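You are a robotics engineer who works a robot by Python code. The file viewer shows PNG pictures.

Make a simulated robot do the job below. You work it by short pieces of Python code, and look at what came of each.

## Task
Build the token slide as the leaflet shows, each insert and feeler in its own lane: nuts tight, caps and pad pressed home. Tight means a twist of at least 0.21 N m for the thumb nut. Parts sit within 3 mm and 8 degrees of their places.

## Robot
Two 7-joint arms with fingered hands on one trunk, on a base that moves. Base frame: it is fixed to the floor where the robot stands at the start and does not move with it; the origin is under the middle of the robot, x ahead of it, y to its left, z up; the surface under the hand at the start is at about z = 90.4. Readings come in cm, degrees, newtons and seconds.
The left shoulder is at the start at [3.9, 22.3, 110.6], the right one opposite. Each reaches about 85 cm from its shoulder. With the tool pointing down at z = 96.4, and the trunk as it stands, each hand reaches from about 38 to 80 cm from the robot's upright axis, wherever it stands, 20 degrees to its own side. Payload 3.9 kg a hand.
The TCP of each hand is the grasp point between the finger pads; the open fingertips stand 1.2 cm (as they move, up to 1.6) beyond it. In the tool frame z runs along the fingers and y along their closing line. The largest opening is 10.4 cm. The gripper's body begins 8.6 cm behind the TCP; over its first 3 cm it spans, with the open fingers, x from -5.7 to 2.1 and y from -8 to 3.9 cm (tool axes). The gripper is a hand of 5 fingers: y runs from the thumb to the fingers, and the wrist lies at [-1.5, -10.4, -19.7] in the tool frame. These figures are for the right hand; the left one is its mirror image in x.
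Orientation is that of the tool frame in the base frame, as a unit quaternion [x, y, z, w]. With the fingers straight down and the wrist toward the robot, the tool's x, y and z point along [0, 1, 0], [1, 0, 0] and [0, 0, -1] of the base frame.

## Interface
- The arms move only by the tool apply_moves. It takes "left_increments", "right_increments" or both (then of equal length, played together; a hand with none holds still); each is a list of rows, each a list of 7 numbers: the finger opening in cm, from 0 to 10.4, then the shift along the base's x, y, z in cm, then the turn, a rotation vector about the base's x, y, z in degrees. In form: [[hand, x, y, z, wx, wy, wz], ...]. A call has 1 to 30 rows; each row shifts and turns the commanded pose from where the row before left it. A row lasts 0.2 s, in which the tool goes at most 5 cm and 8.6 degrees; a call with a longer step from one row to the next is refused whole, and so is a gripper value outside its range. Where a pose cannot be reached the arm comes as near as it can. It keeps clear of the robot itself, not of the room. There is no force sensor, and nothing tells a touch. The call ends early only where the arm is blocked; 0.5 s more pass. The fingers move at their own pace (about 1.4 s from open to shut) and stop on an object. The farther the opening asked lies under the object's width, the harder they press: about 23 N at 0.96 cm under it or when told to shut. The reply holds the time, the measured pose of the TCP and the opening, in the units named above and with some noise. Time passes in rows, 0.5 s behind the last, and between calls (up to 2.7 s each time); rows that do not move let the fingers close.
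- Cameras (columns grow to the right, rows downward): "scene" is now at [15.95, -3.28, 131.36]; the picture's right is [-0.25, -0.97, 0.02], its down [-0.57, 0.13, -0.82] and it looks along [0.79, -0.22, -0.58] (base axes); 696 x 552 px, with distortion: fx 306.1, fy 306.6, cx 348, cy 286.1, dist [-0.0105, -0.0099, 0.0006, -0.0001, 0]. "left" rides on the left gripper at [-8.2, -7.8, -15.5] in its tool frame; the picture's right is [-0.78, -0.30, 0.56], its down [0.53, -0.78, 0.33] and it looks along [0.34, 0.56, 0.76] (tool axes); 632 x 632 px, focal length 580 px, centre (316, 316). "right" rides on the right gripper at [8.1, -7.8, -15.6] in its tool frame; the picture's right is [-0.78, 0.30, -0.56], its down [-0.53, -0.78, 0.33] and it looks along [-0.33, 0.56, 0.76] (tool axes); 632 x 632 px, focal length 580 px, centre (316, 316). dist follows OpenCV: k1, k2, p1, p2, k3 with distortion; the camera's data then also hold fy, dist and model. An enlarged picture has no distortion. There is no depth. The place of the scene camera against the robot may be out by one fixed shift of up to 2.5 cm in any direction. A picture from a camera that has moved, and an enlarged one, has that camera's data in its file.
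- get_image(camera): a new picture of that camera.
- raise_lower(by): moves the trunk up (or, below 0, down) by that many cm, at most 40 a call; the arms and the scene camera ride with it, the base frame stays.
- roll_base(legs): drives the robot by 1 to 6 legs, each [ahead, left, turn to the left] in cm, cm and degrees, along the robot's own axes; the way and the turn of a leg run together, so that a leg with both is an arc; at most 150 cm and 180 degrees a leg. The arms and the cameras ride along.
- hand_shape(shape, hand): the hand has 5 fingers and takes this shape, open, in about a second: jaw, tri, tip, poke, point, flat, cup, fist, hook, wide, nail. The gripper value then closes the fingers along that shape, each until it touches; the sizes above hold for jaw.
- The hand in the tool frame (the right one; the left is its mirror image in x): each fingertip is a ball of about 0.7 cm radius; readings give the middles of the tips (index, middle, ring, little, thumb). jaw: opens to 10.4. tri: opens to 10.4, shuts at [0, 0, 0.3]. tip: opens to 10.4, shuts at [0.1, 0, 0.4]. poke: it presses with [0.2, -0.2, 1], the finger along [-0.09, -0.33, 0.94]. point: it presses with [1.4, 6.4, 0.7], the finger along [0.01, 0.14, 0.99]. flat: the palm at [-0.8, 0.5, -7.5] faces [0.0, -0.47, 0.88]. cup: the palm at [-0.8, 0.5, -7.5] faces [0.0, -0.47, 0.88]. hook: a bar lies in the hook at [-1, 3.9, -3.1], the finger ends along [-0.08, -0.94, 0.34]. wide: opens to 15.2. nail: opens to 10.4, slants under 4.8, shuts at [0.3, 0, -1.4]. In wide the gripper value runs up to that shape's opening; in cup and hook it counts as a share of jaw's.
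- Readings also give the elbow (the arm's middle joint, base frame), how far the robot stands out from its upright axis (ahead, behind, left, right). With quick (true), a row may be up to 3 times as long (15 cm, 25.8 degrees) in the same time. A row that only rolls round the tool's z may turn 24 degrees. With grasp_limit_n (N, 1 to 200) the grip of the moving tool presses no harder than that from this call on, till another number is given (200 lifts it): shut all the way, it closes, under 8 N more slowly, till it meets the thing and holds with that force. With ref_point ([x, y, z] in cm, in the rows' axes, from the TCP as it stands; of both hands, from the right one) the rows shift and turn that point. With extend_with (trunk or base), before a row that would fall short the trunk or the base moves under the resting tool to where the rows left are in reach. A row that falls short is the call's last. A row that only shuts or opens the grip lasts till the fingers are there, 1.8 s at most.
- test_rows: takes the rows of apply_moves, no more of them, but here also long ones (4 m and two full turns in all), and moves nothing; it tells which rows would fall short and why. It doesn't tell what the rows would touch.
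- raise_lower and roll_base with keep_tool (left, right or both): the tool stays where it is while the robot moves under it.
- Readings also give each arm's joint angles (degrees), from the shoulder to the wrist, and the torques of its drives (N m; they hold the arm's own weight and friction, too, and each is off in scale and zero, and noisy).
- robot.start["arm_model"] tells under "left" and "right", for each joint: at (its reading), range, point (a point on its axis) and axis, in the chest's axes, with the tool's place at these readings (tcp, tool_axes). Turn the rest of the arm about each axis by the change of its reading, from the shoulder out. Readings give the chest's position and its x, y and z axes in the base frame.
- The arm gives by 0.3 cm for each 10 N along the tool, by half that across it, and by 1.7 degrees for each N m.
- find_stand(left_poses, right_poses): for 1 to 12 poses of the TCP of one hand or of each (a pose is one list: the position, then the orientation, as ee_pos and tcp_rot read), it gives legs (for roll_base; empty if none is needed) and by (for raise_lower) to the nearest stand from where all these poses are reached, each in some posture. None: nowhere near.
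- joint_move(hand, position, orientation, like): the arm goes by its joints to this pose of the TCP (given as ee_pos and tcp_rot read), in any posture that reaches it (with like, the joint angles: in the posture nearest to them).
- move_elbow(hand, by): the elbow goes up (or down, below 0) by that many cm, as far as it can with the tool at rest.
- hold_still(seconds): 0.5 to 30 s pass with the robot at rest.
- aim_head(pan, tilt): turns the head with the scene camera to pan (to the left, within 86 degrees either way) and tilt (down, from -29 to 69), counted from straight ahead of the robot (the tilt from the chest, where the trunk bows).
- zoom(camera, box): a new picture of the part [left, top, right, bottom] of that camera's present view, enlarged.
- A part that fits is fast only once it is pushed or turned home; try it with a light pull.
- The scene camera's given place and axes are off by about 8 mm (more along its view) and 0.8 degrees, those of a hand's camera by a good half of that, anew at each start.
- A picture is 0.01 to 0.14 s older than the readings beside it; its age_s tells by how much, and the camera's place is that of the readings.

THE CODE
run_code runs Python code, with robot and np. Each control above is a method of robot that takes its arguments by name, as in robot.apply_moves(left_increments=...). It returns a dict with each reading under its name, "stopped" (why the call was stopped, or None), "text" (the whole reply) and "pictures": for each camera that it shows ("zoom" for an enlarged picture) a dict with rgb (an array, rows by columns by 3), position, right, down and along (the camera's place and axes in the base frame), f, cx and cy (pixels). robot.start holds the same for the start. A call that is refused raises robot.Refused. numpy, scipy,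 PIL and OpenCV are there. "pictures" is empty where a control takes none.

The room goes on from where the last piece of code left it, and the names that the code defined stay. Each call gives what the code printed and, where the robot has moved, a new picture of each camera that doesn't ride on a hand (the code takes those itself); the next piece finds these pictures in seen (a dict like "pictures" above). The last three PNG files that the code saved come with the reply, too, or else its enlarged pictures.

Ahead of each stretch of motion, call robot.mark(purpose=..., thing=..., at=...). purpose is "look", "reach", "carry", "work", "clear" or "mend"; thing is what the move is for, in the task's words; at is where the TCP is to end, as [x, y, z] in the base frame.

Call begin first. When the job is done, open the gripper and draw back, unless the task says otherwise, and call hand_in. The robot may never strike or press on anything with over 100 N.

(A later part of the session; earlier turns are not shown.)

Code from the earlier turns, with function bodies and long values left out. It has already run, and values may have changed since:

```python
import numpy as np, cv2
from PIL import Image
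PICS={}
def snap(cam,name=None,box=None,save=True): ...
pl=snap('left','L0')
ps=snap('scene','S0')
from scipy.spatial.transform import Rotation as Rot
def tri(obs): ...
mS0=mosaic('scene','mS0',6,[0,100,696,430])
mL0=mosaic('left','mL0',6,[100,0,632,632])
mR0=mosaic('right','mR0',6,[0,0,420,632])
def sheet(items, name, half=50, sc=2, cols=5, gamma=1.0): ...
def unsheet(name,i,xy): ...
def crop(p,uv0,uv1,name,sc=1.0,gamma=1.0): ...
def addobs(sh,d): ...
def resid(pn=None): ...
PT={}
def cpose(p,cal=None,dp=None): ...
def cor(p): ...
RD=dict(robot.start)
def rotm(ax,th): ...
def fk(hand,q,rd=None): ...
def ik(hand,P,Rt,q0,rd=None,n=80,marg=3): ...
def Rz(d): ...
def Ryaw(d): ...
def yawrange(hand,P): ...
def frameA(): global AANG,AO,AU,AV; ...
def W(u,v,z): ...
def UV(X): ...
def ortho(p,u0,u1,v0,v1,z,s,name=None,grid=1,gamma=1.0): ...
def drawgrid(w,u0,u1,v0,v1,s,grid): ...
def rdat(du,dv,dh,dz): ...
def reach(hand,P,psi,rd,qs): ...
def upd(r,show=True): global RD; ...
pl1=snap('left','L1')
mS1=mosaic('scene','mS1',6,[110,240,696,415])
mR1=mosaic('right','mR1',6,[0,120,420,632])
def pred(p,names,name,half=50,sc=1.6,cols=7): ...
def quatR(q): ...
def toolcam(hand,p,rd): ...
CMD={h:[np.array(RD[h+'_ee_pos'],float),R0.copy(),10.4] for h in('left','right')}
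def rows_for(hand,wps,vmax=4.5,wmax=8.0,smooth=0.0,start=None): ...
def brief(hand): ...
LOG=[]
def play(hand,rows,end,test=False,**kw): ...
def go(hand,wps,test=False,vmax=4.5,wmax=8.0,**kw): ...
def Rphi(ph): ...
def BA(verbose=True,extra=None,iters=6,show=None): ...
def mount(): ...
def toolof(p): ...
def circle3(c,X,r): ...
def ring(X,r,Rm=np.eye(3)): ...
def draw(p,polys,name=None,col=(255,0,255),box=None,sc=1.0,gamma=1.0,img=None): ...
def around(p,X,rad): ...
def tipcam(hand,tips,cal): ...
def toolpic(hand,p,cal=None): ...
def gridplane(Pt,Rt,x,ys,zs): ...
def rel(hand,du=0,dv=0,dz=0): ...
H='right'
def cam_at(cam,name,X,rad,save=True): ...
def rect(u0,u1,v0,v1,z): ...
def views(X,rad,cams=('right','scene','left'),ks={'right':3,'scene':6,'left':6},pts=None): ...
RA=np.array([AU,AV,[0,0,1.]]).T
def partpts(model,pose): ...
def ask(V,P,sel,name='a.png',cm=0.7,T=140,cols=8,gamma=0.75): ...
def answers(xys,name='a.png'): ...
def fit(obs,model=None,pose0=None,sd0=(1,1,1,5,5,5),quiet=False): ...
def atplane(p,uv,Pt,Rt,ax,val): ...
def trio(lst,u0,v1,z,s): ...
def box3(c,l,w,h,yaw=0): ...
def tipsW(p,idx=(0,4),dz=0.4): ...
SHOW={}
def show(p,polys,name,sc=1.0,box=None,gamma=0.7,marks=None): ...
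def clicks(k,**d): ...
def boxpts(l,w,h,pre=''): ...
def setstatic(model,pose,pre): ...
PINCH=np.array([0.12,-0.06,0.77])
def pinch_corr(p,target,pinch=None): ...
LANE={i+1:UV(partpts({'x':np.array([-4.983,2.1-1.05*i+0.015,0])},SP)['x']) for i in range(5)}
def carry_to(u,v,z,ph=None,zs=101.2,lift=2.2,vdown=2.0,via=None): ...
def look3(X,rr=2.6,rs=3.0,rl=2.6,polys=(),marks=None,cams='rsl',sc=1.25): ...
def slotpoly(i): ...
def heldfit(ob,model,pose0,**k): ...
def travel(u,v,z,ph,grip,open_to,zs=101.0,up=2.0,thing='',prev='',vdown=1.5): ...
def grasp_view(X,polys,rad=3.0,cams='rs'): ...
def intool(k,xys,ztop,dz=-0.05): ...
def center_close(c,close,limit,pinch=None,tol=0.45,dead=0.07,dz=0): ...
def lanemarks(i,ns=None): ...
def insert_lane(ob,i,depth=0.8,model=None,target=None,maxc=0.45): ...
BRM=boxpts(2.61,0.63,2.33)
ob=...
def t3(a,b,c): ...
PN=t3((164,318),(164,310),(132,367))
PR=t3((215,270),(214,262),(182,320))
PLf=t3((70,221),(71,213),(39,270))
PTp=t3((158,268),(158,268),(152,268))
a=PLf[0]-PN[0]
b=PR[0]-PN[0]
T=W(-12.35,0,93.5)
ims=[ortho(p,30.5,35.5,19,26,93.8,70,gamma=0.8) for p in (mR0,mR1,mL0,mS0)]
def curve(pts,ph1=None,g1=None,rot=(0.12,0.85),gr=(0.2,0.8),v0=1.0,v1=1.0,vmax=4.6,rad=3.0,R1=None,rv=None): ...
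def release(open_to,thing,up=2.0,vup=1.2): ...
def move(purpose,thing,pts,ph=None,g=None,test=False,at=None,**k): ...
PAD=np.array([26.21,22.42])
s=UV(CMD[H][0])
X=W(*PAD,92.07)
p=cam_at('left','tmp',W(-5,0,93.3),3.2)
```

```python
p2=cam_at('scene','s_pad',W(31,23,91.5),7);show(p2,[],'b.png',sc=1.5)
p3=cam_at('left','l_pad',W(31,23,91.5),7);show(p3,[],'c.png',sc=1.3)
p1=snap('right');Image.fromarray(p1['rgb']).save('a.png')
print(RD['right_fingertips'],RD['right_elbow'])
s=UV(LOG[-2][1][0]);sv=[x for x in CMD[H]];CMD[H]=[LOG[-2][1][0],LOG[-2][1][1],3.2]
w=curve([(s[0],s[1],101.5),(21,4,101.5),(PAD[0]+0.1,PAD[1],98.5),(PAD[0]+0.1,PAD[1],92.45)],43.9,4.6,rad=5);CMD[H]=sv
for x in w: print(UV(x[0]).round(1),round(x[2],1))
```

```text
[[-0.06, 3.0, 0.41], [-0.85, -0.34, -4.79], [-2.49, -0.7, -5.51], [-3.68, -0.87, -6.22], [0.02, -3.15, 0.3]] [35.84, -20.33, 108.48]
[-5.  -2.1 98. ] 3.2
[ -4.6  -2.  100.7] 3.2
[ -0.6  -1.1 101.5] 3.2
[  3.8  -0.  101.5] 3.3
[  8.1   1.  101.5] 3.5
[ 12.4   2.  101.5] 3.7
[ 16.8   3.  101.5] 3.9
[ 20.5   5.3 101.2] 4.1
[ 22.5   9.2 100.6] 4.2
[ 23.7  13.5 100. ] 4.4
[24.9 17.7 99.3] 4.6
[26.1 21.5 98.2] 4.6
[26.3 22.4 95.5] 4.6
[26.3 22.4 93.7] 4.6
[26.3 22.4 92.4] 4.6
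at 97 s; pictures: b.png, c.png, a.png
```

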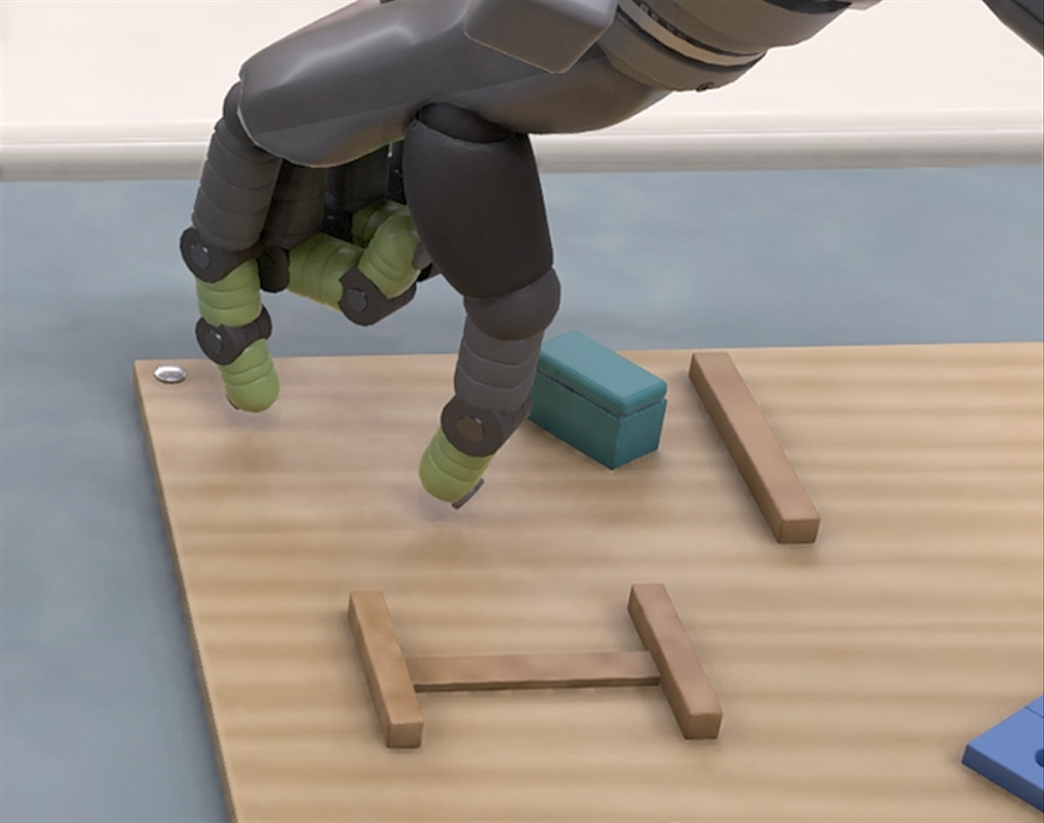

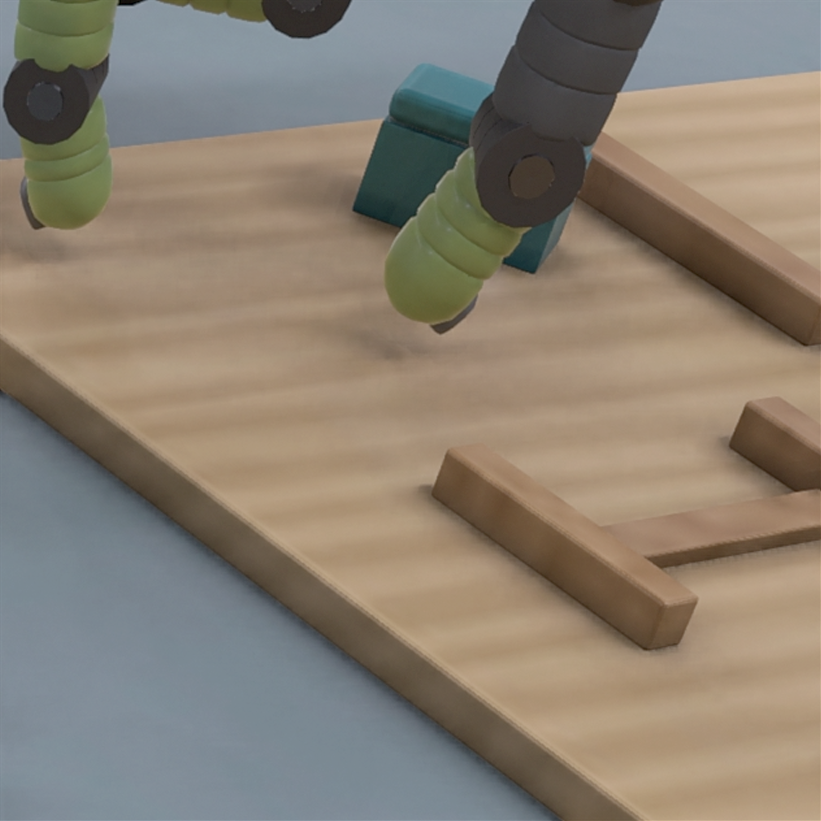

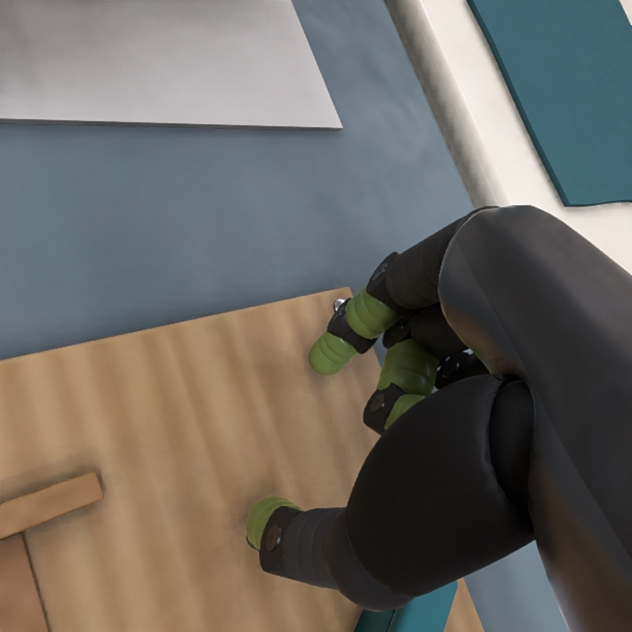

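```python
PADM=boxpts(3.33,1.73,1.52)   # x along the long axis; origin at body top
PT['hFL']=PT['scFL']
ob=clicks('b',nl=(658,449),fl=(613,468),FL=(615,418),NL=(667,397),scFL=(170,374))+clicks('c',fr=(353,209),fl=(536,273),FR=(387,119))
pose=fit(ob,PADM,[33,23,92.07,0,0,125],sd0=(2,2,0.05,0.3,0.3,20))
for k in 'bc':
    p=SHOW[k][0];b=around(p,W(*pose[:3]),3.5);show(p,box3(W(*pose[:3]),3.33,1.73,1.52,pose[5]),k+'2.png',box=b,sc=450/(b[2]-b[0]))
```

```text
pose [ 32.98   23.782  92.101  -0.127   0.215 120.982] sd [0.053 0.096 0.047 0.284 0.249 0.829]
res s.nl:0.04 s.fl:0.07 s.FL:0.11 s.NL:0.03 s.scFL:0.01 l.fr:0.03 l.fl:0.02 l.FR:0.02
s_pad [-0.003 -0.014 -0.001  0.023 -0.023 -0.024]
l_pad [ 0.026  0.017 -0.039  0.076  0.029  0.056]
at 97 s; pictures: b2.png, c2.png
```

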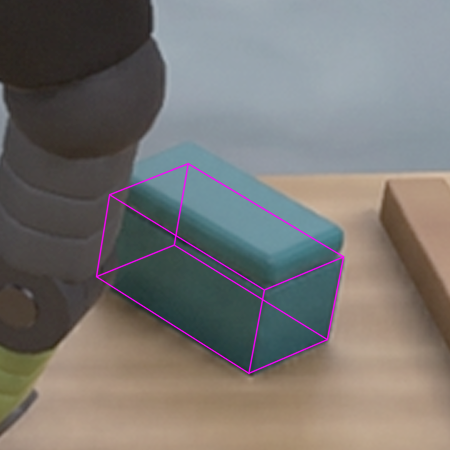

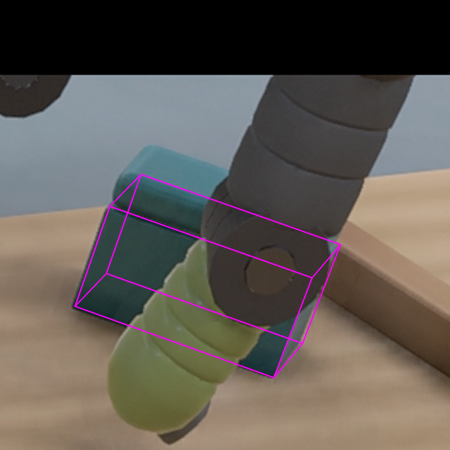

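```python
PAD=pose[:2].copy();PADA=pose[5];s=UV(CMD[H][0])
move('mend','pad',[(s[0],s[1],96),(PAD[0]+0.1,PAD[1],96),(PAD[0]+0.1,PAD[1],94.8)],PADA-90,4.6,rad=1.5,v1=0.7,vmax=3,at=(PAD[0],PAD[1],92.45))
X=W(*PAD,92.07);V=grasp_view(X+[0,0,0.7],box3(X,3.33,1.73,1.52,PADA),rad=3.8,cams='r')
```

```text
t 99.5 uvz [33.169 23.927 94.85 ] err [ 0.125 -0.115  0.05 ] rot err [-0.07 -0.09  0.03] grip 4.48 q [92.5, 38.2, -69.8, 43.9, 85.4, -64.8, -17.4] chest [3.75, 18.58, 110.73]
at 100 s; pictures: scene, a.png
```

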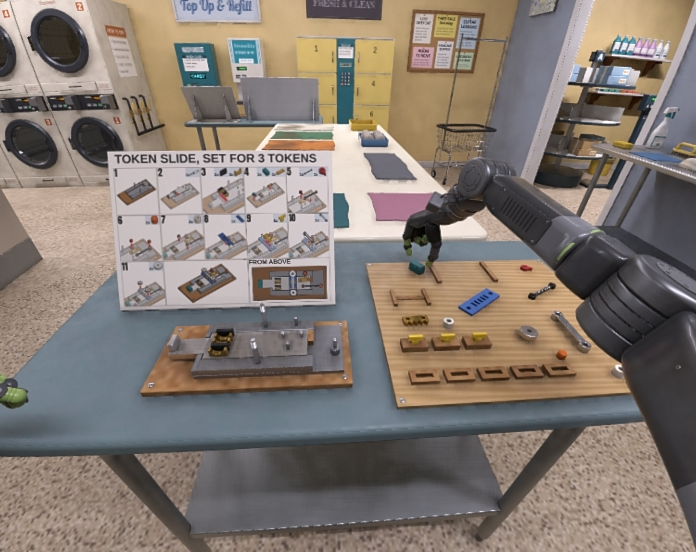

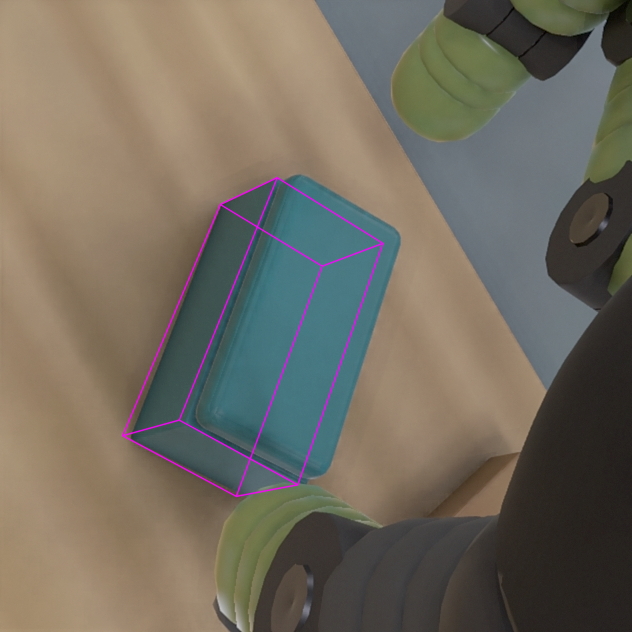

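```python
c=intool('a',[(222,206),(131,437),(240,496)],90.55);ctr=(c[0]+c[2])/2;print(np.degrees(np.arctan2(c[0][0]-c[1][0],c[0][1]-c[1][1])))
def descend_close(c,z,close,limit,pinch=None,tol=0.5,thing=None,dyaw=0,vd=1.0,pre=None):
    pinch=PINCH if pinch is None else pinch
    e=np.array([c[0]-pinch[0],c[1]-pinch[1],0]);assert np.abs(e).max()<tol,e
    d=CMD[H][1]@e;print('centre by uv',(RA.T@d).round(2))
    P=CMD[H][0]+d;h=P[2]-z;G=np.array([P[0],P[1],z])
    if thing: robot.mark(purpose='reach',thing=thing,at=[float(x) for x in G])
    go(H,[(P-[0,0,min(0.7,h*0.4)],Rz(dyaw)@CMD[H][1],None,1.0),(G,None,pre,vd),(None,None,close)],grasp_limit_n=limit);print(RD['right_fingertips'][0],RD['right_fingertips'][4])
descend_close(ctr,92.35,2.4,12,thing='pad')
s=UV(CMD[H][0]);TAB=np.array([-12.36,-0.01])
move('carry','pad',[(s[0],s[1],97),(23,3,101.3),(TAB[0]-0.1,TAB[1]+0.1,101.3),(TAB[0]-0.1,TAB[1]+0.1,97.2)],0,rad=3,v0=0.8,v1=0.7,vmax=4.2,rot=(0.08,0.6),at=(TAB[0],TAB[1],94.7))
setstatic(boxpts(0.8,2.35,1.4),[TAB[0],TAB[1],94.2,0,0,0],'t')
V=look3(W(TAB[0],TAB[1],94.8),rr=3.2,rl=3.0,rs=3.2,marks={n:PT[n] for n in('tNL','tNR','tnl','tnr','tfl','tFL')})
```

```text
in tool [[1.0, 1.54, 4.2], [0.92, -1.76, 4.2], [-0.75, -1.77, 4.2]] mean [ 0.39 -0.67  4.2 ]
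1.445918224946582
centre by uv [ 0.02 -0.05  0.  ]
t 102.0 uvz [33.112 23.804 92.27 ] err [ 0.071 -0.021 -0.08 ] rot err [-0.16 -0.03  0.03] grip 2.98 q [90.1, 38.8, -71.2, 44.8, 86.3, -61.8, -17.5] chest [3.66, 18.65, 110.95]
[0.03, 2.05, 0.38] [-0.02, -2.28, 0.32]
t 107.0 uvz [-12.407   0.108  97.12 ] err [ 0.008 -0.056 -0.08 ] rot err [-0.07  0.09  0.03] grip 2.94 q [103.6, -8.8, -88.4, 66.7, 60.1, -90.8, 85.5] chest [3.74, 18.94, 110.94]
at 107 s; pictures: scene, a.png, b.png, c.png
```

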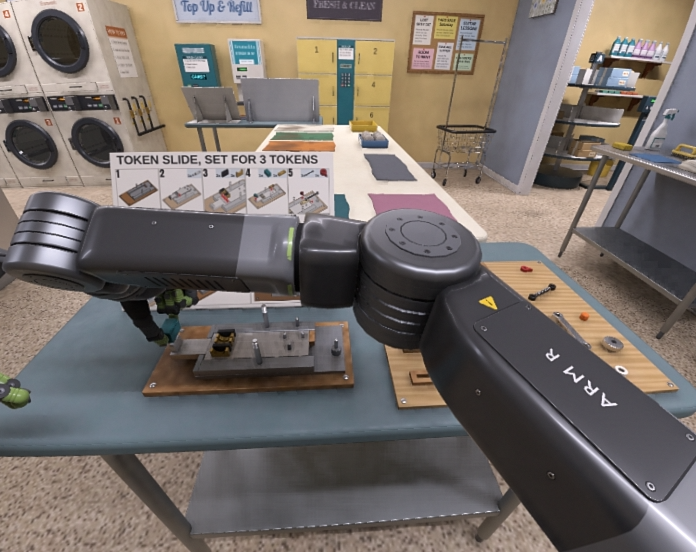

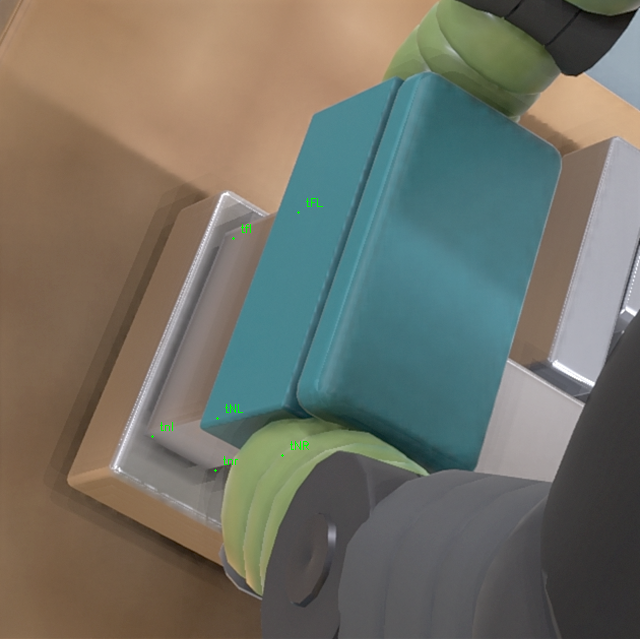

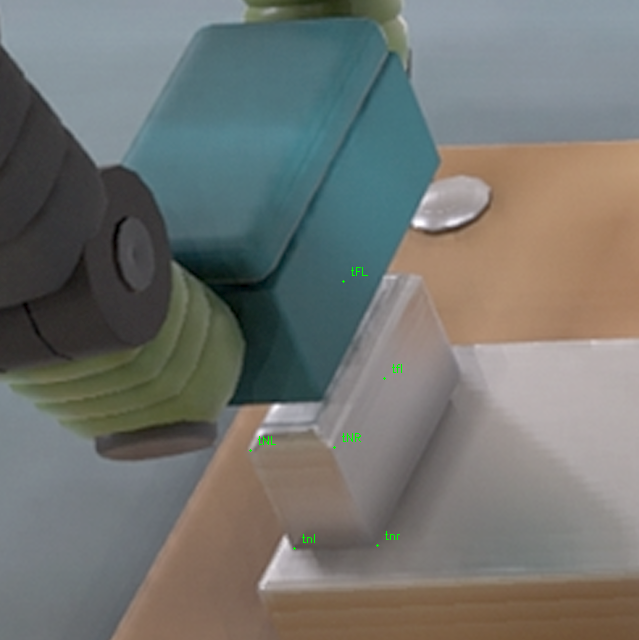

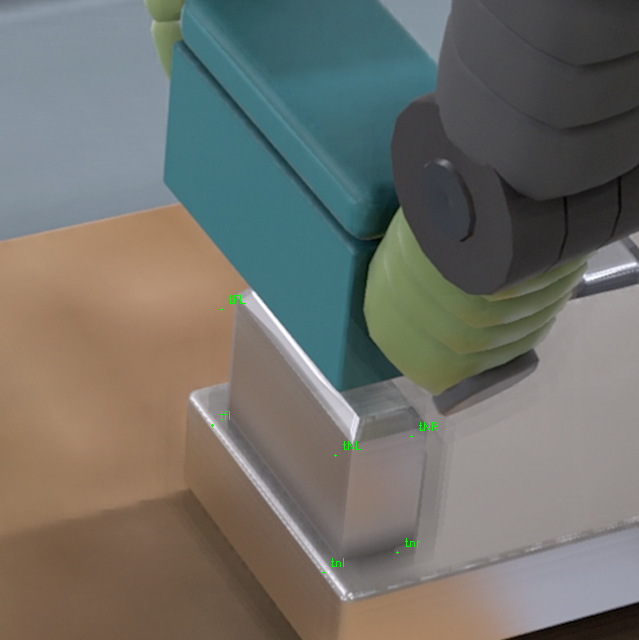

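```python
PADM=boxpts(1.73,3.33,1.52)
ob=clicks('a',tnl=(149,437),tfl=(226,232),tnr=(213,470),fl=(314,114),nl=(201,426),FL=(400,78))
ob+=clicks('b',tNL=(251,446),tNR=(335,444),tnl=(293,547),tnr=(378,545),tFR=(419,279),nr=(324,401),fr=(439,160),FR=(397,53),NR=(272,288))
ob+=clicks('c',tFL=(237,299),tNL=(352,443),tNR=(427,424),tfl=(229,412),tnl=(341,559),tnr=(415,540),fl=(164,177),nl=(339,392),FL=(175,44),NL=(358,243))
pose,Q=heldfit(ob,PADM,[TAB[0],TAB[1],96.9,0,0,0]);bc=np.mean([Q[n] for n in('nl','nr','fl','fr')],0);print(bc,Q)
```

```text
pose [-12.453  -0.026  96.851   0.181   1.352   1.914] sd [0.012 0.017 0.017 0.291 0.469 0.244]
res r.tnl:0.04 r.tfl:0.04 r.tnr:0.04 r.fl:0.01 r.nl:0.02 r.FL:0.01 s.tNL:0.03 s.tNR:0.02 s.tnl:0.01 s.tnr:0.02 s.tFR:0.05 s.nr:0.03 s.fr:0.03 s.FR:0.02 s.NR:0.03 l.tFL:0.03 l.tNL:0.01 l.tNR:0.01 l.tfl:0.01 l.tnl:0.01 l.tnr:0.01 l.fl:0.04 l.nl:0.02 l.FL:0.04 l.NL:0.04
r121 [ 0.002 -0.084 -0.031  0.047 -0.023 -0.052]
s121 [-0.008  0.001  0.     0.003  0.013 -0.007]
l121 [ 0.03   0.143 -0.088  0.053  0.016  0.061]
[-12.489  -0.023  95.331] {'NL': array([-13.262,  -1.719,  96.866]), 'nl': array([-13.298,  -1.716,  95.346]), 'NR': array([-11.533,  -1.661,  96.825]), 'nr': array([-11.569,  -1.658,  95.306]), 'FR': array([-11.644,   1.667,  96.836]), 'fr': array([-11.68 ,   1.67 ,  95.316]), 'FL': array([-13.373,   1.609,  96.876]), 'fl': array([-13.409,   1.613,  95.357])}
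at 107 s; pictures: none, as the robot has not moved
```

```python
def rotuv(ax,deg): return Rot.from_rotvec(np.radians(deg)*np.array(ax)).as_matrix()
R2=rotuv(AV,-1.0)@Rz(-1.8)@CMD[H][1]
du=TAB[0]-bc[0]-np.radians(1.0)*1.85;dv=TAB[1]-bc[1]
go(H,[(rel(H,du,dv,-0.6),R2,None,0.4),(rel(H,du,dv,-1.2),None,None,0.3),(rel(H,du,dv,-2.0),None,None,0.4)])
print(RD['right_fingertips'][0],RD['right_fingertips'][4])
def padview():
    V=look3(W(TAB[0],TAB[1],93.6),rl=2.8,cams='l',polys=box3(W(TAB[0],TAB[1],94.33),1.73,3.33,1.52))
    p=cam_at('scene','tmp',W(0,0,93),10);b=around(p,W(0,0,93),10);b[1]+=(b[3]-b[1])*0.25;b[3]-=(b[3]-b[1])*0.25
    show(p,[np.array([PT['z'+n] for n in('qNL','qNR','qFR','qFL','qNL')])],'b.png',box=b,sc=900/(b[2]-b[0]))
padview()
```

```text
t 108.6 uvz [-12.436   0.255  95.14 ] err [ 0.164  0.042 -0.06 ] rot err [0.14 0.31 0.04] grip 2.94 q [101.8, -9.7, -89.7, 65.7, 58.8, -91.0, 87.1] chest [3.75, 18.94, 110.94]
[-0.02, 2.14, 0.36] [0.04, -2.17, 0.32]
at 109 s; pictures: scene, c.png, b.png
```

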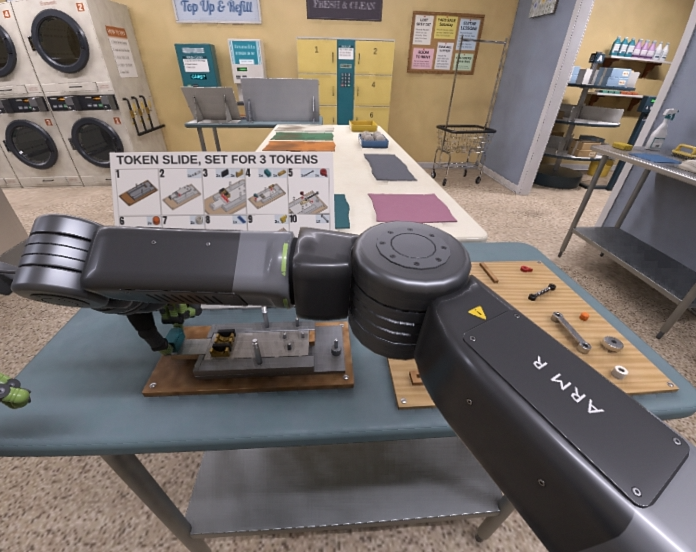

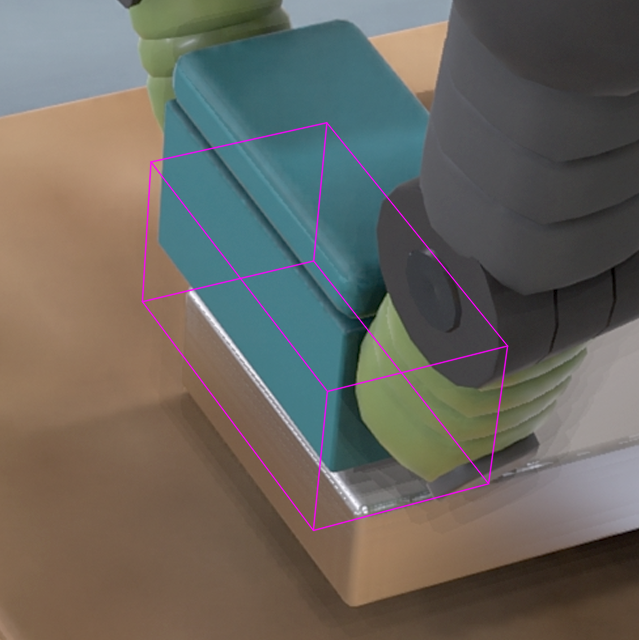

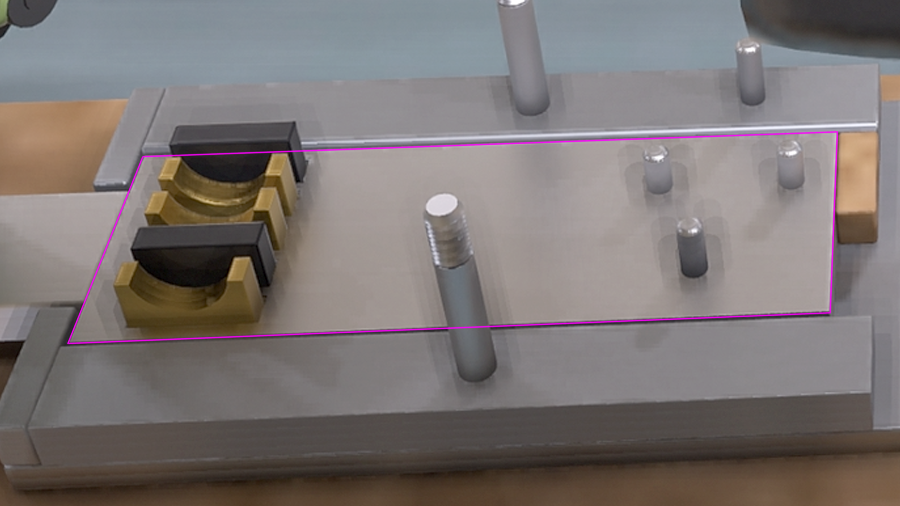

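```python
robot.mark(purpose='work',thing='pad',at=[float(x) for x in rel(H,0,0,-0.6)])
go(H,[(rel(H,0,0,-0.55),None,None,0.2)])
print(RD['right_fingertips'][0],RD['right_fingertips'][4],RD['right_joint torques'],LOG[-2][2]['right_joint torques'])
padview()
```

```text
t 109.4 uvz [-12.451   0.232  94.6  ] err [ 0.144  0.062 -0.05 ] rot err [0.12 0.15 0.27] grip 2.93 q [101.3, -9.6, -89.9, 65.8, 58.5, -90.7, 87.3] chest [3.73, 18.94, 110.94]
[-0.02, 2.14, 0.36] [0.04, -2.17, 0.32] [16.73, 3.04, 5.25, -0.38, -0.84, 0.21, 0.05] [17.03, 1.79, 5.67, 0.1, -0.73, 0.19, 0.04]
at 109 s; pictures: scene, c.png, b.png
```

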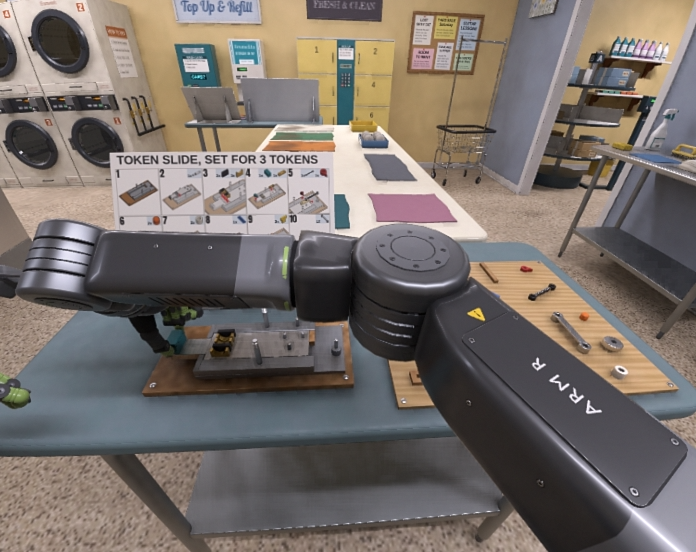

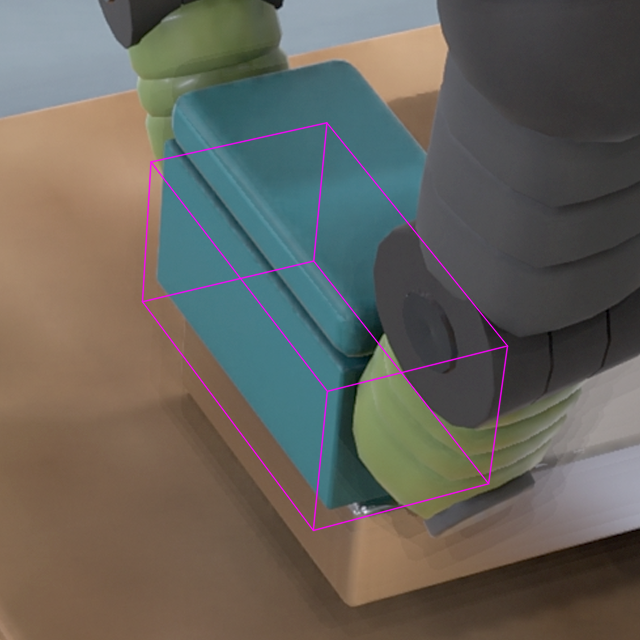

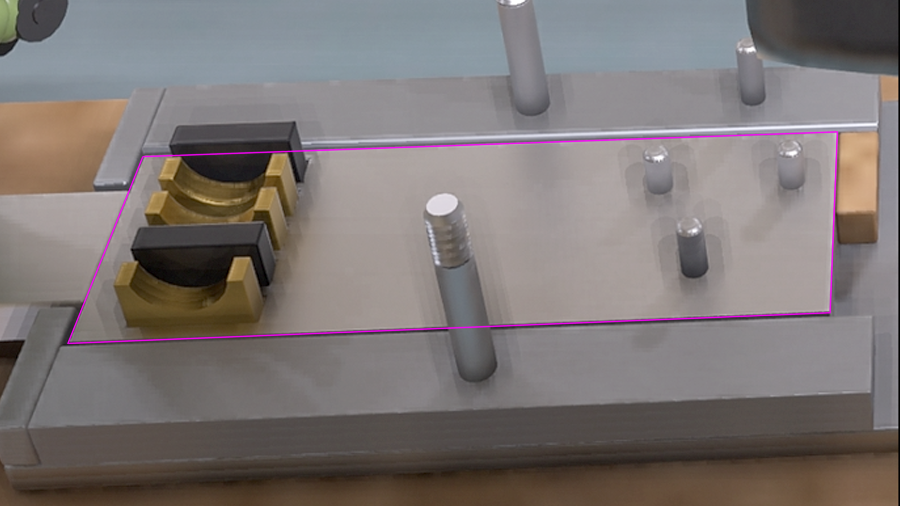

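```python
pa=cam_at('left','pa',W(TAB[0]-0.5,TAB[1]-1.2,92.9),1.2);sa=cam_at('scene','sa',W(TAB[0]+0.5,TAB[1]-1.0,92.9),1.6)
go(H,[(rel(H,0,0,-0.3),None,None,0.15)])
print(RD['right_fingertips'][0],RD['right_fingertips'][4],RD['right_joint torques'])
padview()
pb=cam_at('left','pb',W(TAB[0]-0.5,TAB[1]-1.2,92.9),1.2);sb=cam_at('scene','sb',W(TAB[0]+0.5,TAB[1]-1.0,92.9),1.6)
def tile(p,X,rad,T=300,polys=(),gamma=0.7):
    b=around(p,X,rad);return cv2.resize(draw(p,list(polys),box=b,sc=T/(b[2]-b[0])*1.002,gamma=gamma),(T,T))
Image.fromarray(np.hstack([tile(pa,W(TAB[0]-0.5,TAB[1]-1.2,92.9),1.1),tile(pb,W(TAB[0]-0.5,TAB[1]-1.2,92.9),1.1),tile(sa,W(TAB[0]+0.5,TAB[1]-1.0,92.9),1.6),tile(sb,W(TAB[0]+0.5,TAB[1]-1.0,92.9),1.6)])).save('a.png')
```

```text
t 110.0 uvz [-12.467   0.208  94.57 ] err [0.124 0.082 0.22 ] rot err [ 0.27 -0.03  0.04] grip 2.94 q [101.1, -9.7, -89.9, 65.8, 58.2, -90.6, 87.4] chest [3.57, 18.78, 110.8]
[-0.02, 2.14, 0.36] [0.04, -2.17, 0.32] [13.99, 1.79, 3.93, -0.08, -0.31, 0.17, 0.07]
at 110 s; pictures: scene, c.png, b.png, a.png
```

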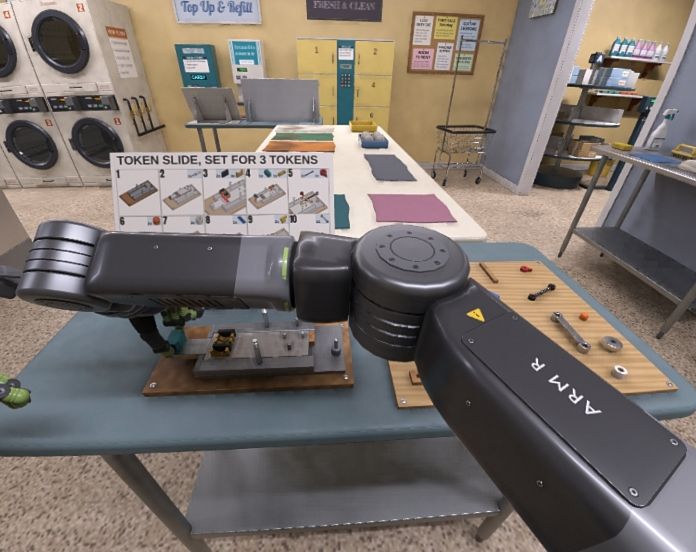

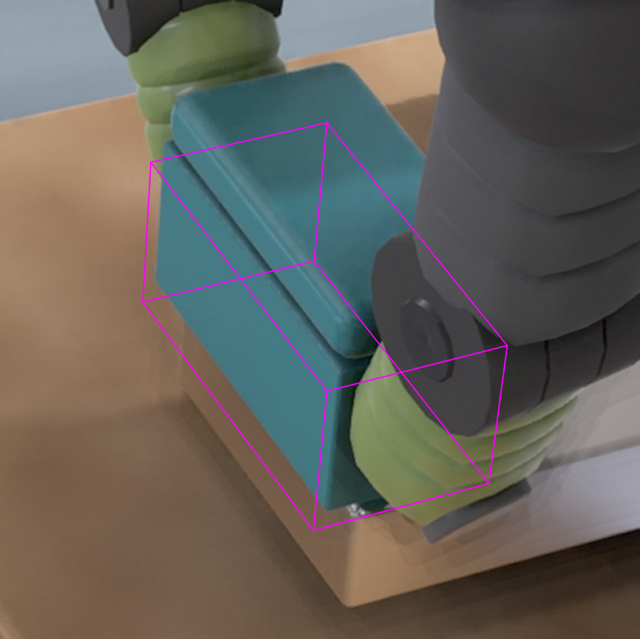

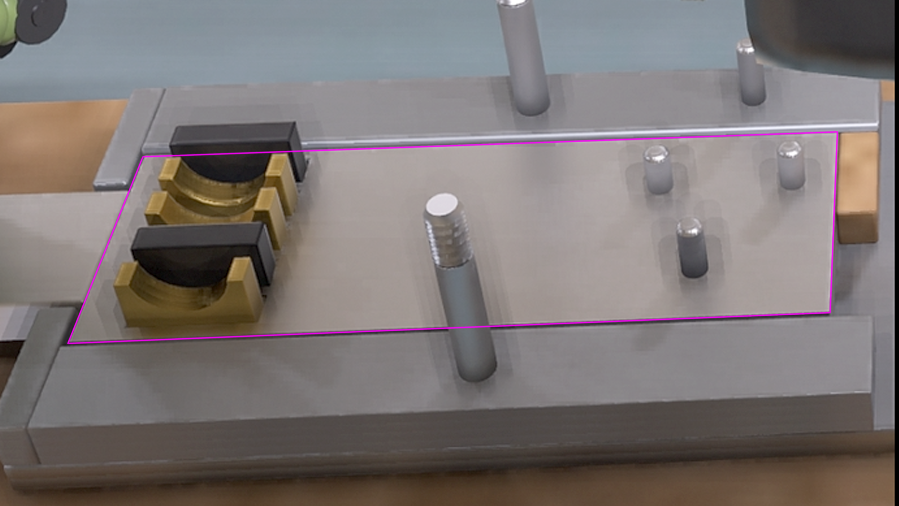

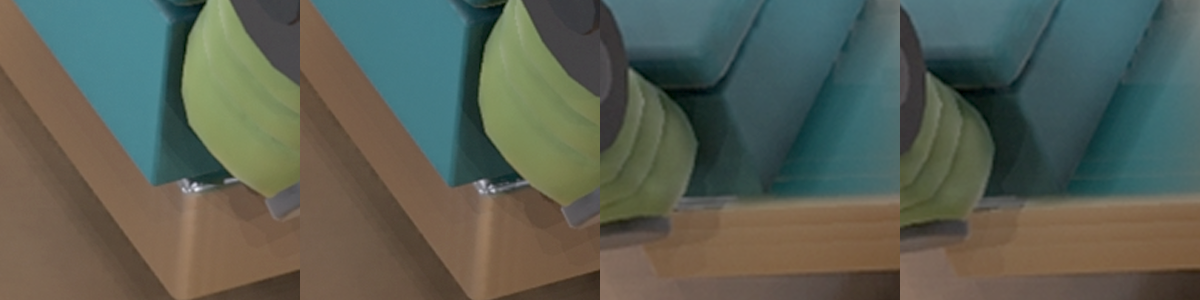

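```python
go(H,[(rel(H,0,0,-0.45),None,None,0.15)],grasp_limit_n=20)
print(RD['right_fingertips'][0],RD['right_fingertips'][4],RD['right_joint torques'])
padview()
pb=cam_at('left','pb',W(TAB[0]-0.5,TAB[1]-1.2,92.9),1.2);sb=cam_at('scene','sb',W(TAB[0]+0.5,TAB[1]-1.0,92.9),1.6)
Image.fromarray(np.hstack([tile(pa,W(TAB[0]-0.5,TAB[1]-1.2,92.9),1.1),tile(pb,W(TAB[0]-0.5,TAB[1]-1.2,92.9),1.1),tile(sa,W(TAB[0]+0.5,TAB[1]-1.0,92.9),1.6),tile(sb,W(TAB[0]+0.5,TAB[1]-1.0,92.9),1.6)])).save('a.png')
```

```text
t 111.1 uvz [-12.524   0.187  94.28 ] err [0.114 0.142 0.38 ] rot err [ 0.18 -0.1   0.04] grip 2.98 q [100.7, -9.7, -90.1, 65.8, 57.8, -90.3, 87.5] chest [3.57, 18.82, 110.79]
[0.09, 2.08, 0.46] [0.11, -2.16, 0.25] [13.18, 3.47, 3.39, -0.2, -0.08, -0.35, -0.1]
at 111 s; pictures: scene, c.png, b.png, a.png
```

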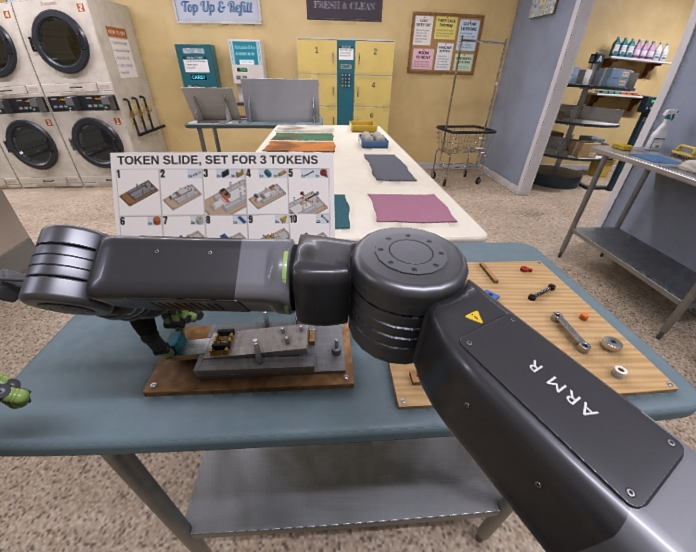

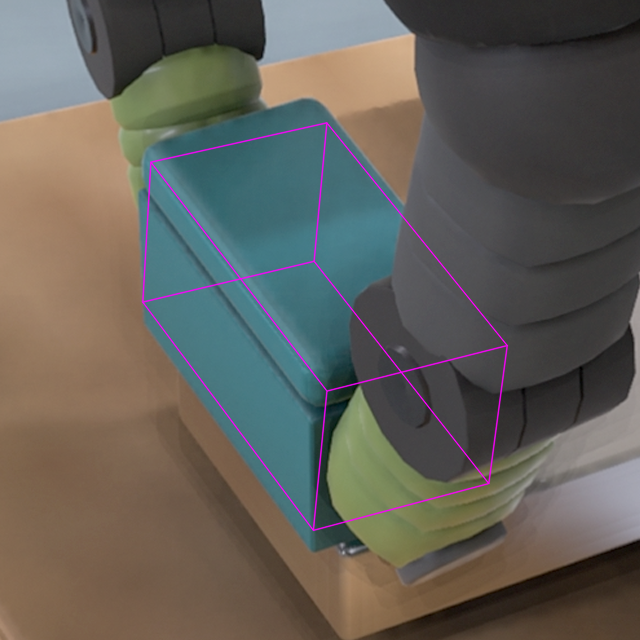

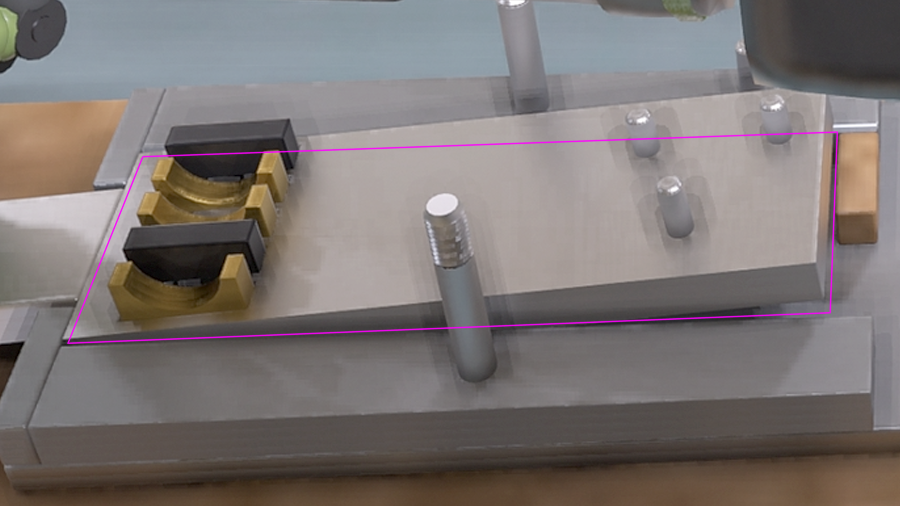

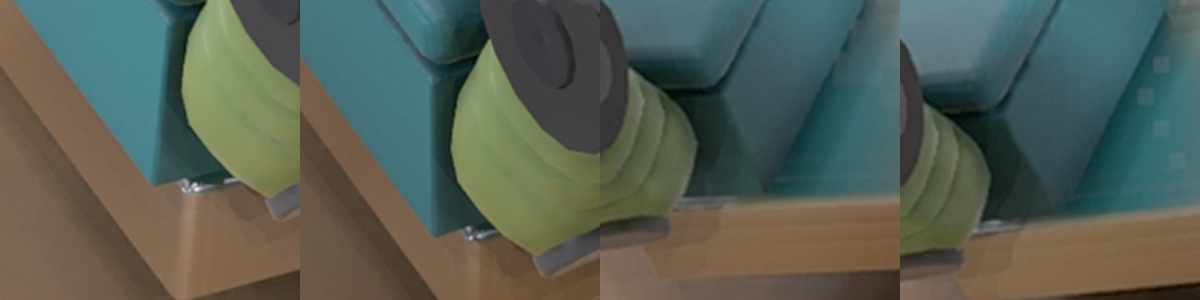

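```python
robot.mark(purpose='mend',thing='slide',at=[float(x) for x in rel(H,0,0,1.15)])
go(H,[(rel(H,0,0,0.85),None,None,0.15),(rel(H,0,0,1.15),None,None,0.15)],grasp_limit_n=10)
print(RD['right_fingertips'][0],RD['right_fingertips'][4],RD['right_joint torques'])
padview()
pb=cam_at('left','pb',W(TAB[0]-0.5,TAB[1]-1.2,92.9),1.2);sb=cam_at('scene','sb',W(TAB[0]+0.5,TAB[1]-1.0,92.9),1.6)
Image.fromarray(np.hstack([tile(pa,W(TAB[0]-0.5,TAB[1]-1.2,92.9),1.1),tile(pb,W(TAB[0]-0.5,TAB[1]-1.2,92.9),1.1),tile(sa,W(TAB[0]+0.5,TAB[1]-1.0,92.9),1.6),tile(sb,W(TAB[0]+0.5,TAB[1]-1.0,92.9),1.6)])).save('a.png')
```

```text
t 113.1 uvz [-12.414   0.147  94.9  ] err [ 0.054  0.042 -0.15 ] rot err [0.12 0.15 0.11] grip 2.98 q [101.3, -9.7, -89.5, 65.8, 58.3, -91.1, 87.1] chest [3.61, 18.84, 110.84]
[0.01, 2.11, 0.33] [-0.03, -2.19, 0.32] [18.03, 1.59, 6.24, -0.15, -0.78, 0.23, 0.04]
at 113 s; pictures: scene, c.png, b.png, a.png
```

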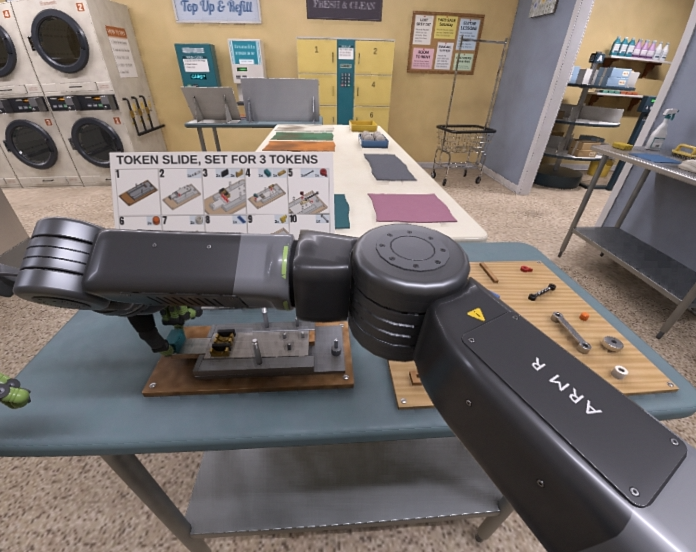

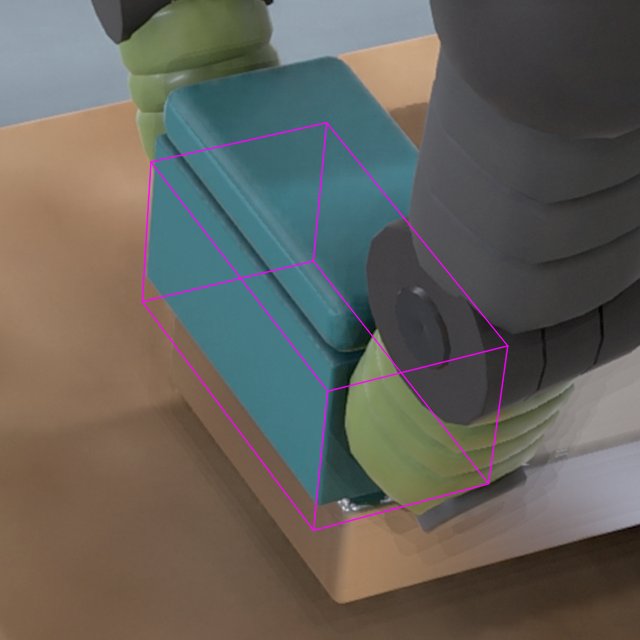

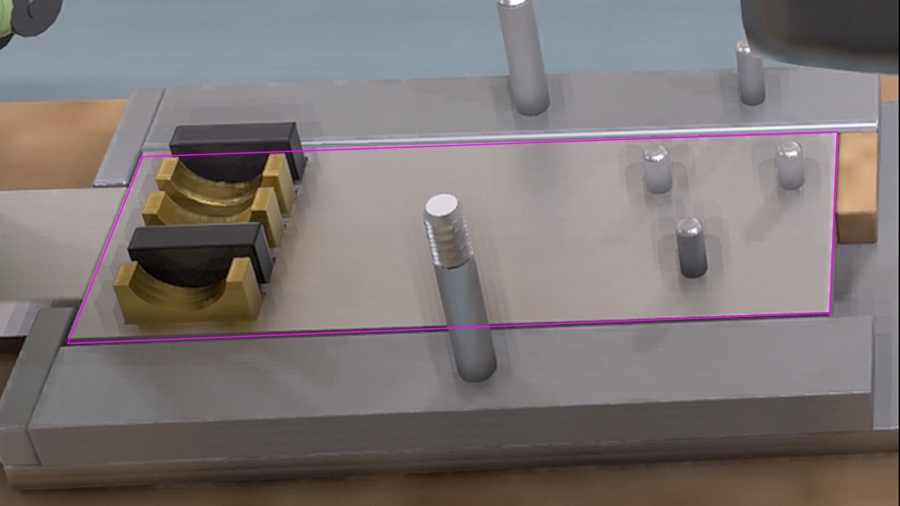

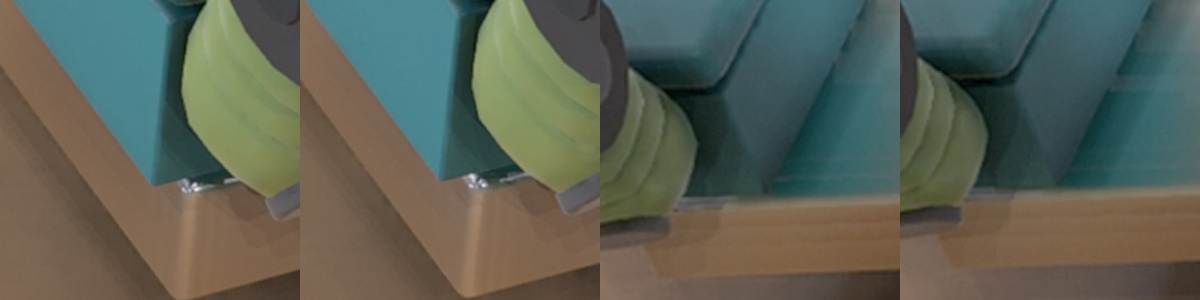

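```python
S1=dict(ps);S1=PICS['S0'];S1['name']='mS0'
pS1=dict(mS1);pS1.update(f=306.1,fy=306.6,cx=347.5,cy=285.6,dist=ps['dist'])
pS0=dict(mS0);pS0.update(f=306.1,fy=306.6,cx=347.5,cy=285.6,dist=ps['dist'])
pl0=dict(pl);pl0['name']='mL0';pl1_=dict(pl1);pl1_['name']='mL1'
print('TR',[UV(tri([(cor(pS1),(331,153)),(cor(pl0),(197,66))])[0])],'BR',UV(tri([(cor(pS1),(334,305)),(cor(pl0),(404,366)),(cor(pl1_),(623,285))])[0]))
print('TL',UV(tri([(cor(pS1),(108,153)),(cor(pS0),(7,154)),(cor(pl1_),(0,214))])[0]))
HP=[((8.1,-7.8,-15.6),3.2),((-1.5,-10.4,-19.7),6),((0,5,-5),1.8),((-4.5,3,-4),1.8),((-4.5,4,-8),2),((0,4,-8),2),((0,-5,-5),1.6),((-2,-3,-11),4.5),((0,3,0.7),0.9),((0,-3,0.7),0.9)]
def leaflet_clear(wps):
    m=99
    for w in wps:
        for t,r in HP:
            u,v,z=UV(w[0]+w[1]@np.array(t))
            t_=np.clip(((v-LB[0])*LD[0]+(z-LB[1])*LD[1])/(LD@LD),0,1);d=np.hypot(np.hypot(v-LB[0]-t_*LD[0],z-LB[1]-t_*LD[1]),max(0,abs(u+2)-16.8))-r
            m=min(m,d)
    return round(m,1)
RK=(UV(PT['rkL'])+UV(PT['rkR']))/2;d=UV(PT['rkR'])-UV(PT['rkL']);RKA=np.degrees(np.arctan2(d[1],d[0]));print(RK,RKA)
```

```text
TR [array([ 13.581,  27.699, 115.939])] BR [13.467 12.528 90.236]
TL [-27.654  27.09  116.41 ]
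[28.27   6.437 91.397] 3.070436404246249
at 113 s; pictures: none, as the robot has not moved
```

```python
LB=np.array([12.5,90.2]);LD=np.array([15.2,25.8])
def leaflet_clear(wps):
    m=99
    for w in wps:
        for t,r in HP:
            u,v,z=UV(w[0]+w[1]@np.array(t))
            t_=np.clip(((v-LB[0])*LD[0]+(z-LB[1])*LD[1])/(LD@LD),0,1);d=np.hypot(np.hypot(v-LB[0]-t_*LD[0],z-LB[1]-t_*LD[1]),max(0,abs(u+7)-20.6))-r
            m=min(m,d)
    return round(m,1)
def longtest(wps):
    rows=[];P,Rm,g=CMD[H]
    for P2,R2 in wps:
        rows.append([g]+list(map(float,P2-P))+list(map(float,np.degrees(Rot.from_matrix(R2@Rm.T).as_rotvec()))));P,Rm=P2,R2
    print(robot.test_rows(right_increments=rows)['text'])
s=UV(CMD[H][0])
longtest([(W(s[0],s[1],101.5),Rphi(0)),(W(8,3,101.5),Rphi(-30)),(W(28.3,6.4,99),Rphi(-87)),(W(28.3,6.4,92),Rphi(-87)),(W(28.3,6.4,99),Rphi(-87)),(W(20,4,101),Rphi(0)),(W(6,1.2,101),Rphi(90)),(W(6,1.2,94.3),Rphi(90))])
w=curve([(s[0],s[1],101.5),(RK[0],RK[1],101.5),(RK[0],RK[1],94.2)],RKA-90,5.9,v1=0.6,rot=(0.25,0.85));print(leaflet_clear(w),len(w))
```

```text
every row is in reach
right fingertips at the last pose, as now bent (base frame): [[57.3, 15.5, 93.8], [57.7, 13.0, 100.1], [59.2, 12.5, 100.8], [60.4, 12.1, 101.2], [56.4, 11.3, 93.9]]
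7.5 20
at 113 s; pictures: scene
```

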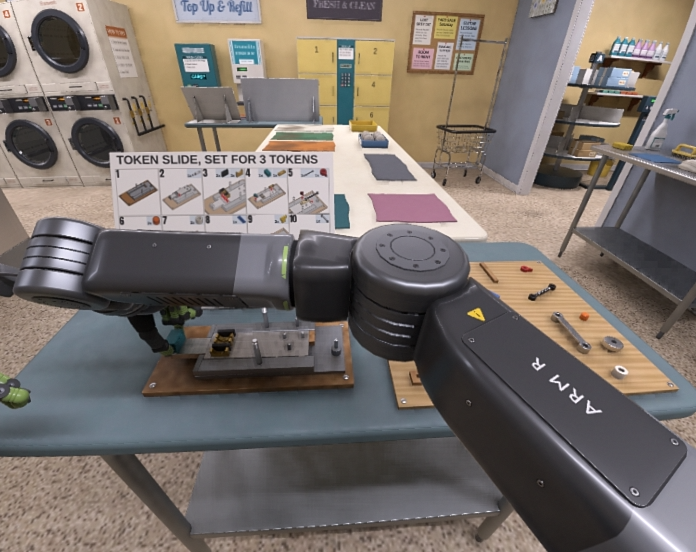

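```python
robot.mark(purpose='clear',thing='pad',at=[float(x) for x in rel(H,0,0,2.5)])
go(H,[(rel(H,0,0,-0.3),None,None),(None,None,4.4),(rel(H,0,0,2.5),None,None,1.4)])
s=UV(CMD[H][0])
move('reach','rack',[(s[0],s[1],101.5),(RK[0],RK[1],101.5),(RK[0],RK[1],94.0)],RKA-90,5.8,v0=2,v1=0.6,rot=(0.2,0.82),at=(RK[0],RK[1],92.1))
X=W(RK[0],RK[1],91.39);V=grasp_view(X+[0,0,0.6],[ring(PT['rkL'],0.37),ring(PT['rkR'],0.37)],rad=4.6)
p=cam_at('left','tmp',W(-9,0,93.3),5.5);show(p,[],'c.png',sc=1.0)
```

```text
t 115.2 uvz [-12.495   0.193  97.6  ] err [0.114 0.112 0.05 ] rot err [0.12 0.15 0.11] grip 4.47 q [103.4, -9.8, -87.3, 65.0, 59.3, -92.9, 85.3] chest [3.59, 18.84, 110.84]
t 119.4 uvz [28.306  6.693 94.   ] err [ 0.244 -0.085  0.   ] rot err [0.12 0.11 0.31] grip 5.71 q [119.4, 28.3, -123.1, 81.1, 92.0, -102.8, 141.6] chest [3.62, 18.57, 111.03]
at 119 s; pictures: scene, a.png, b.png, c.png
```

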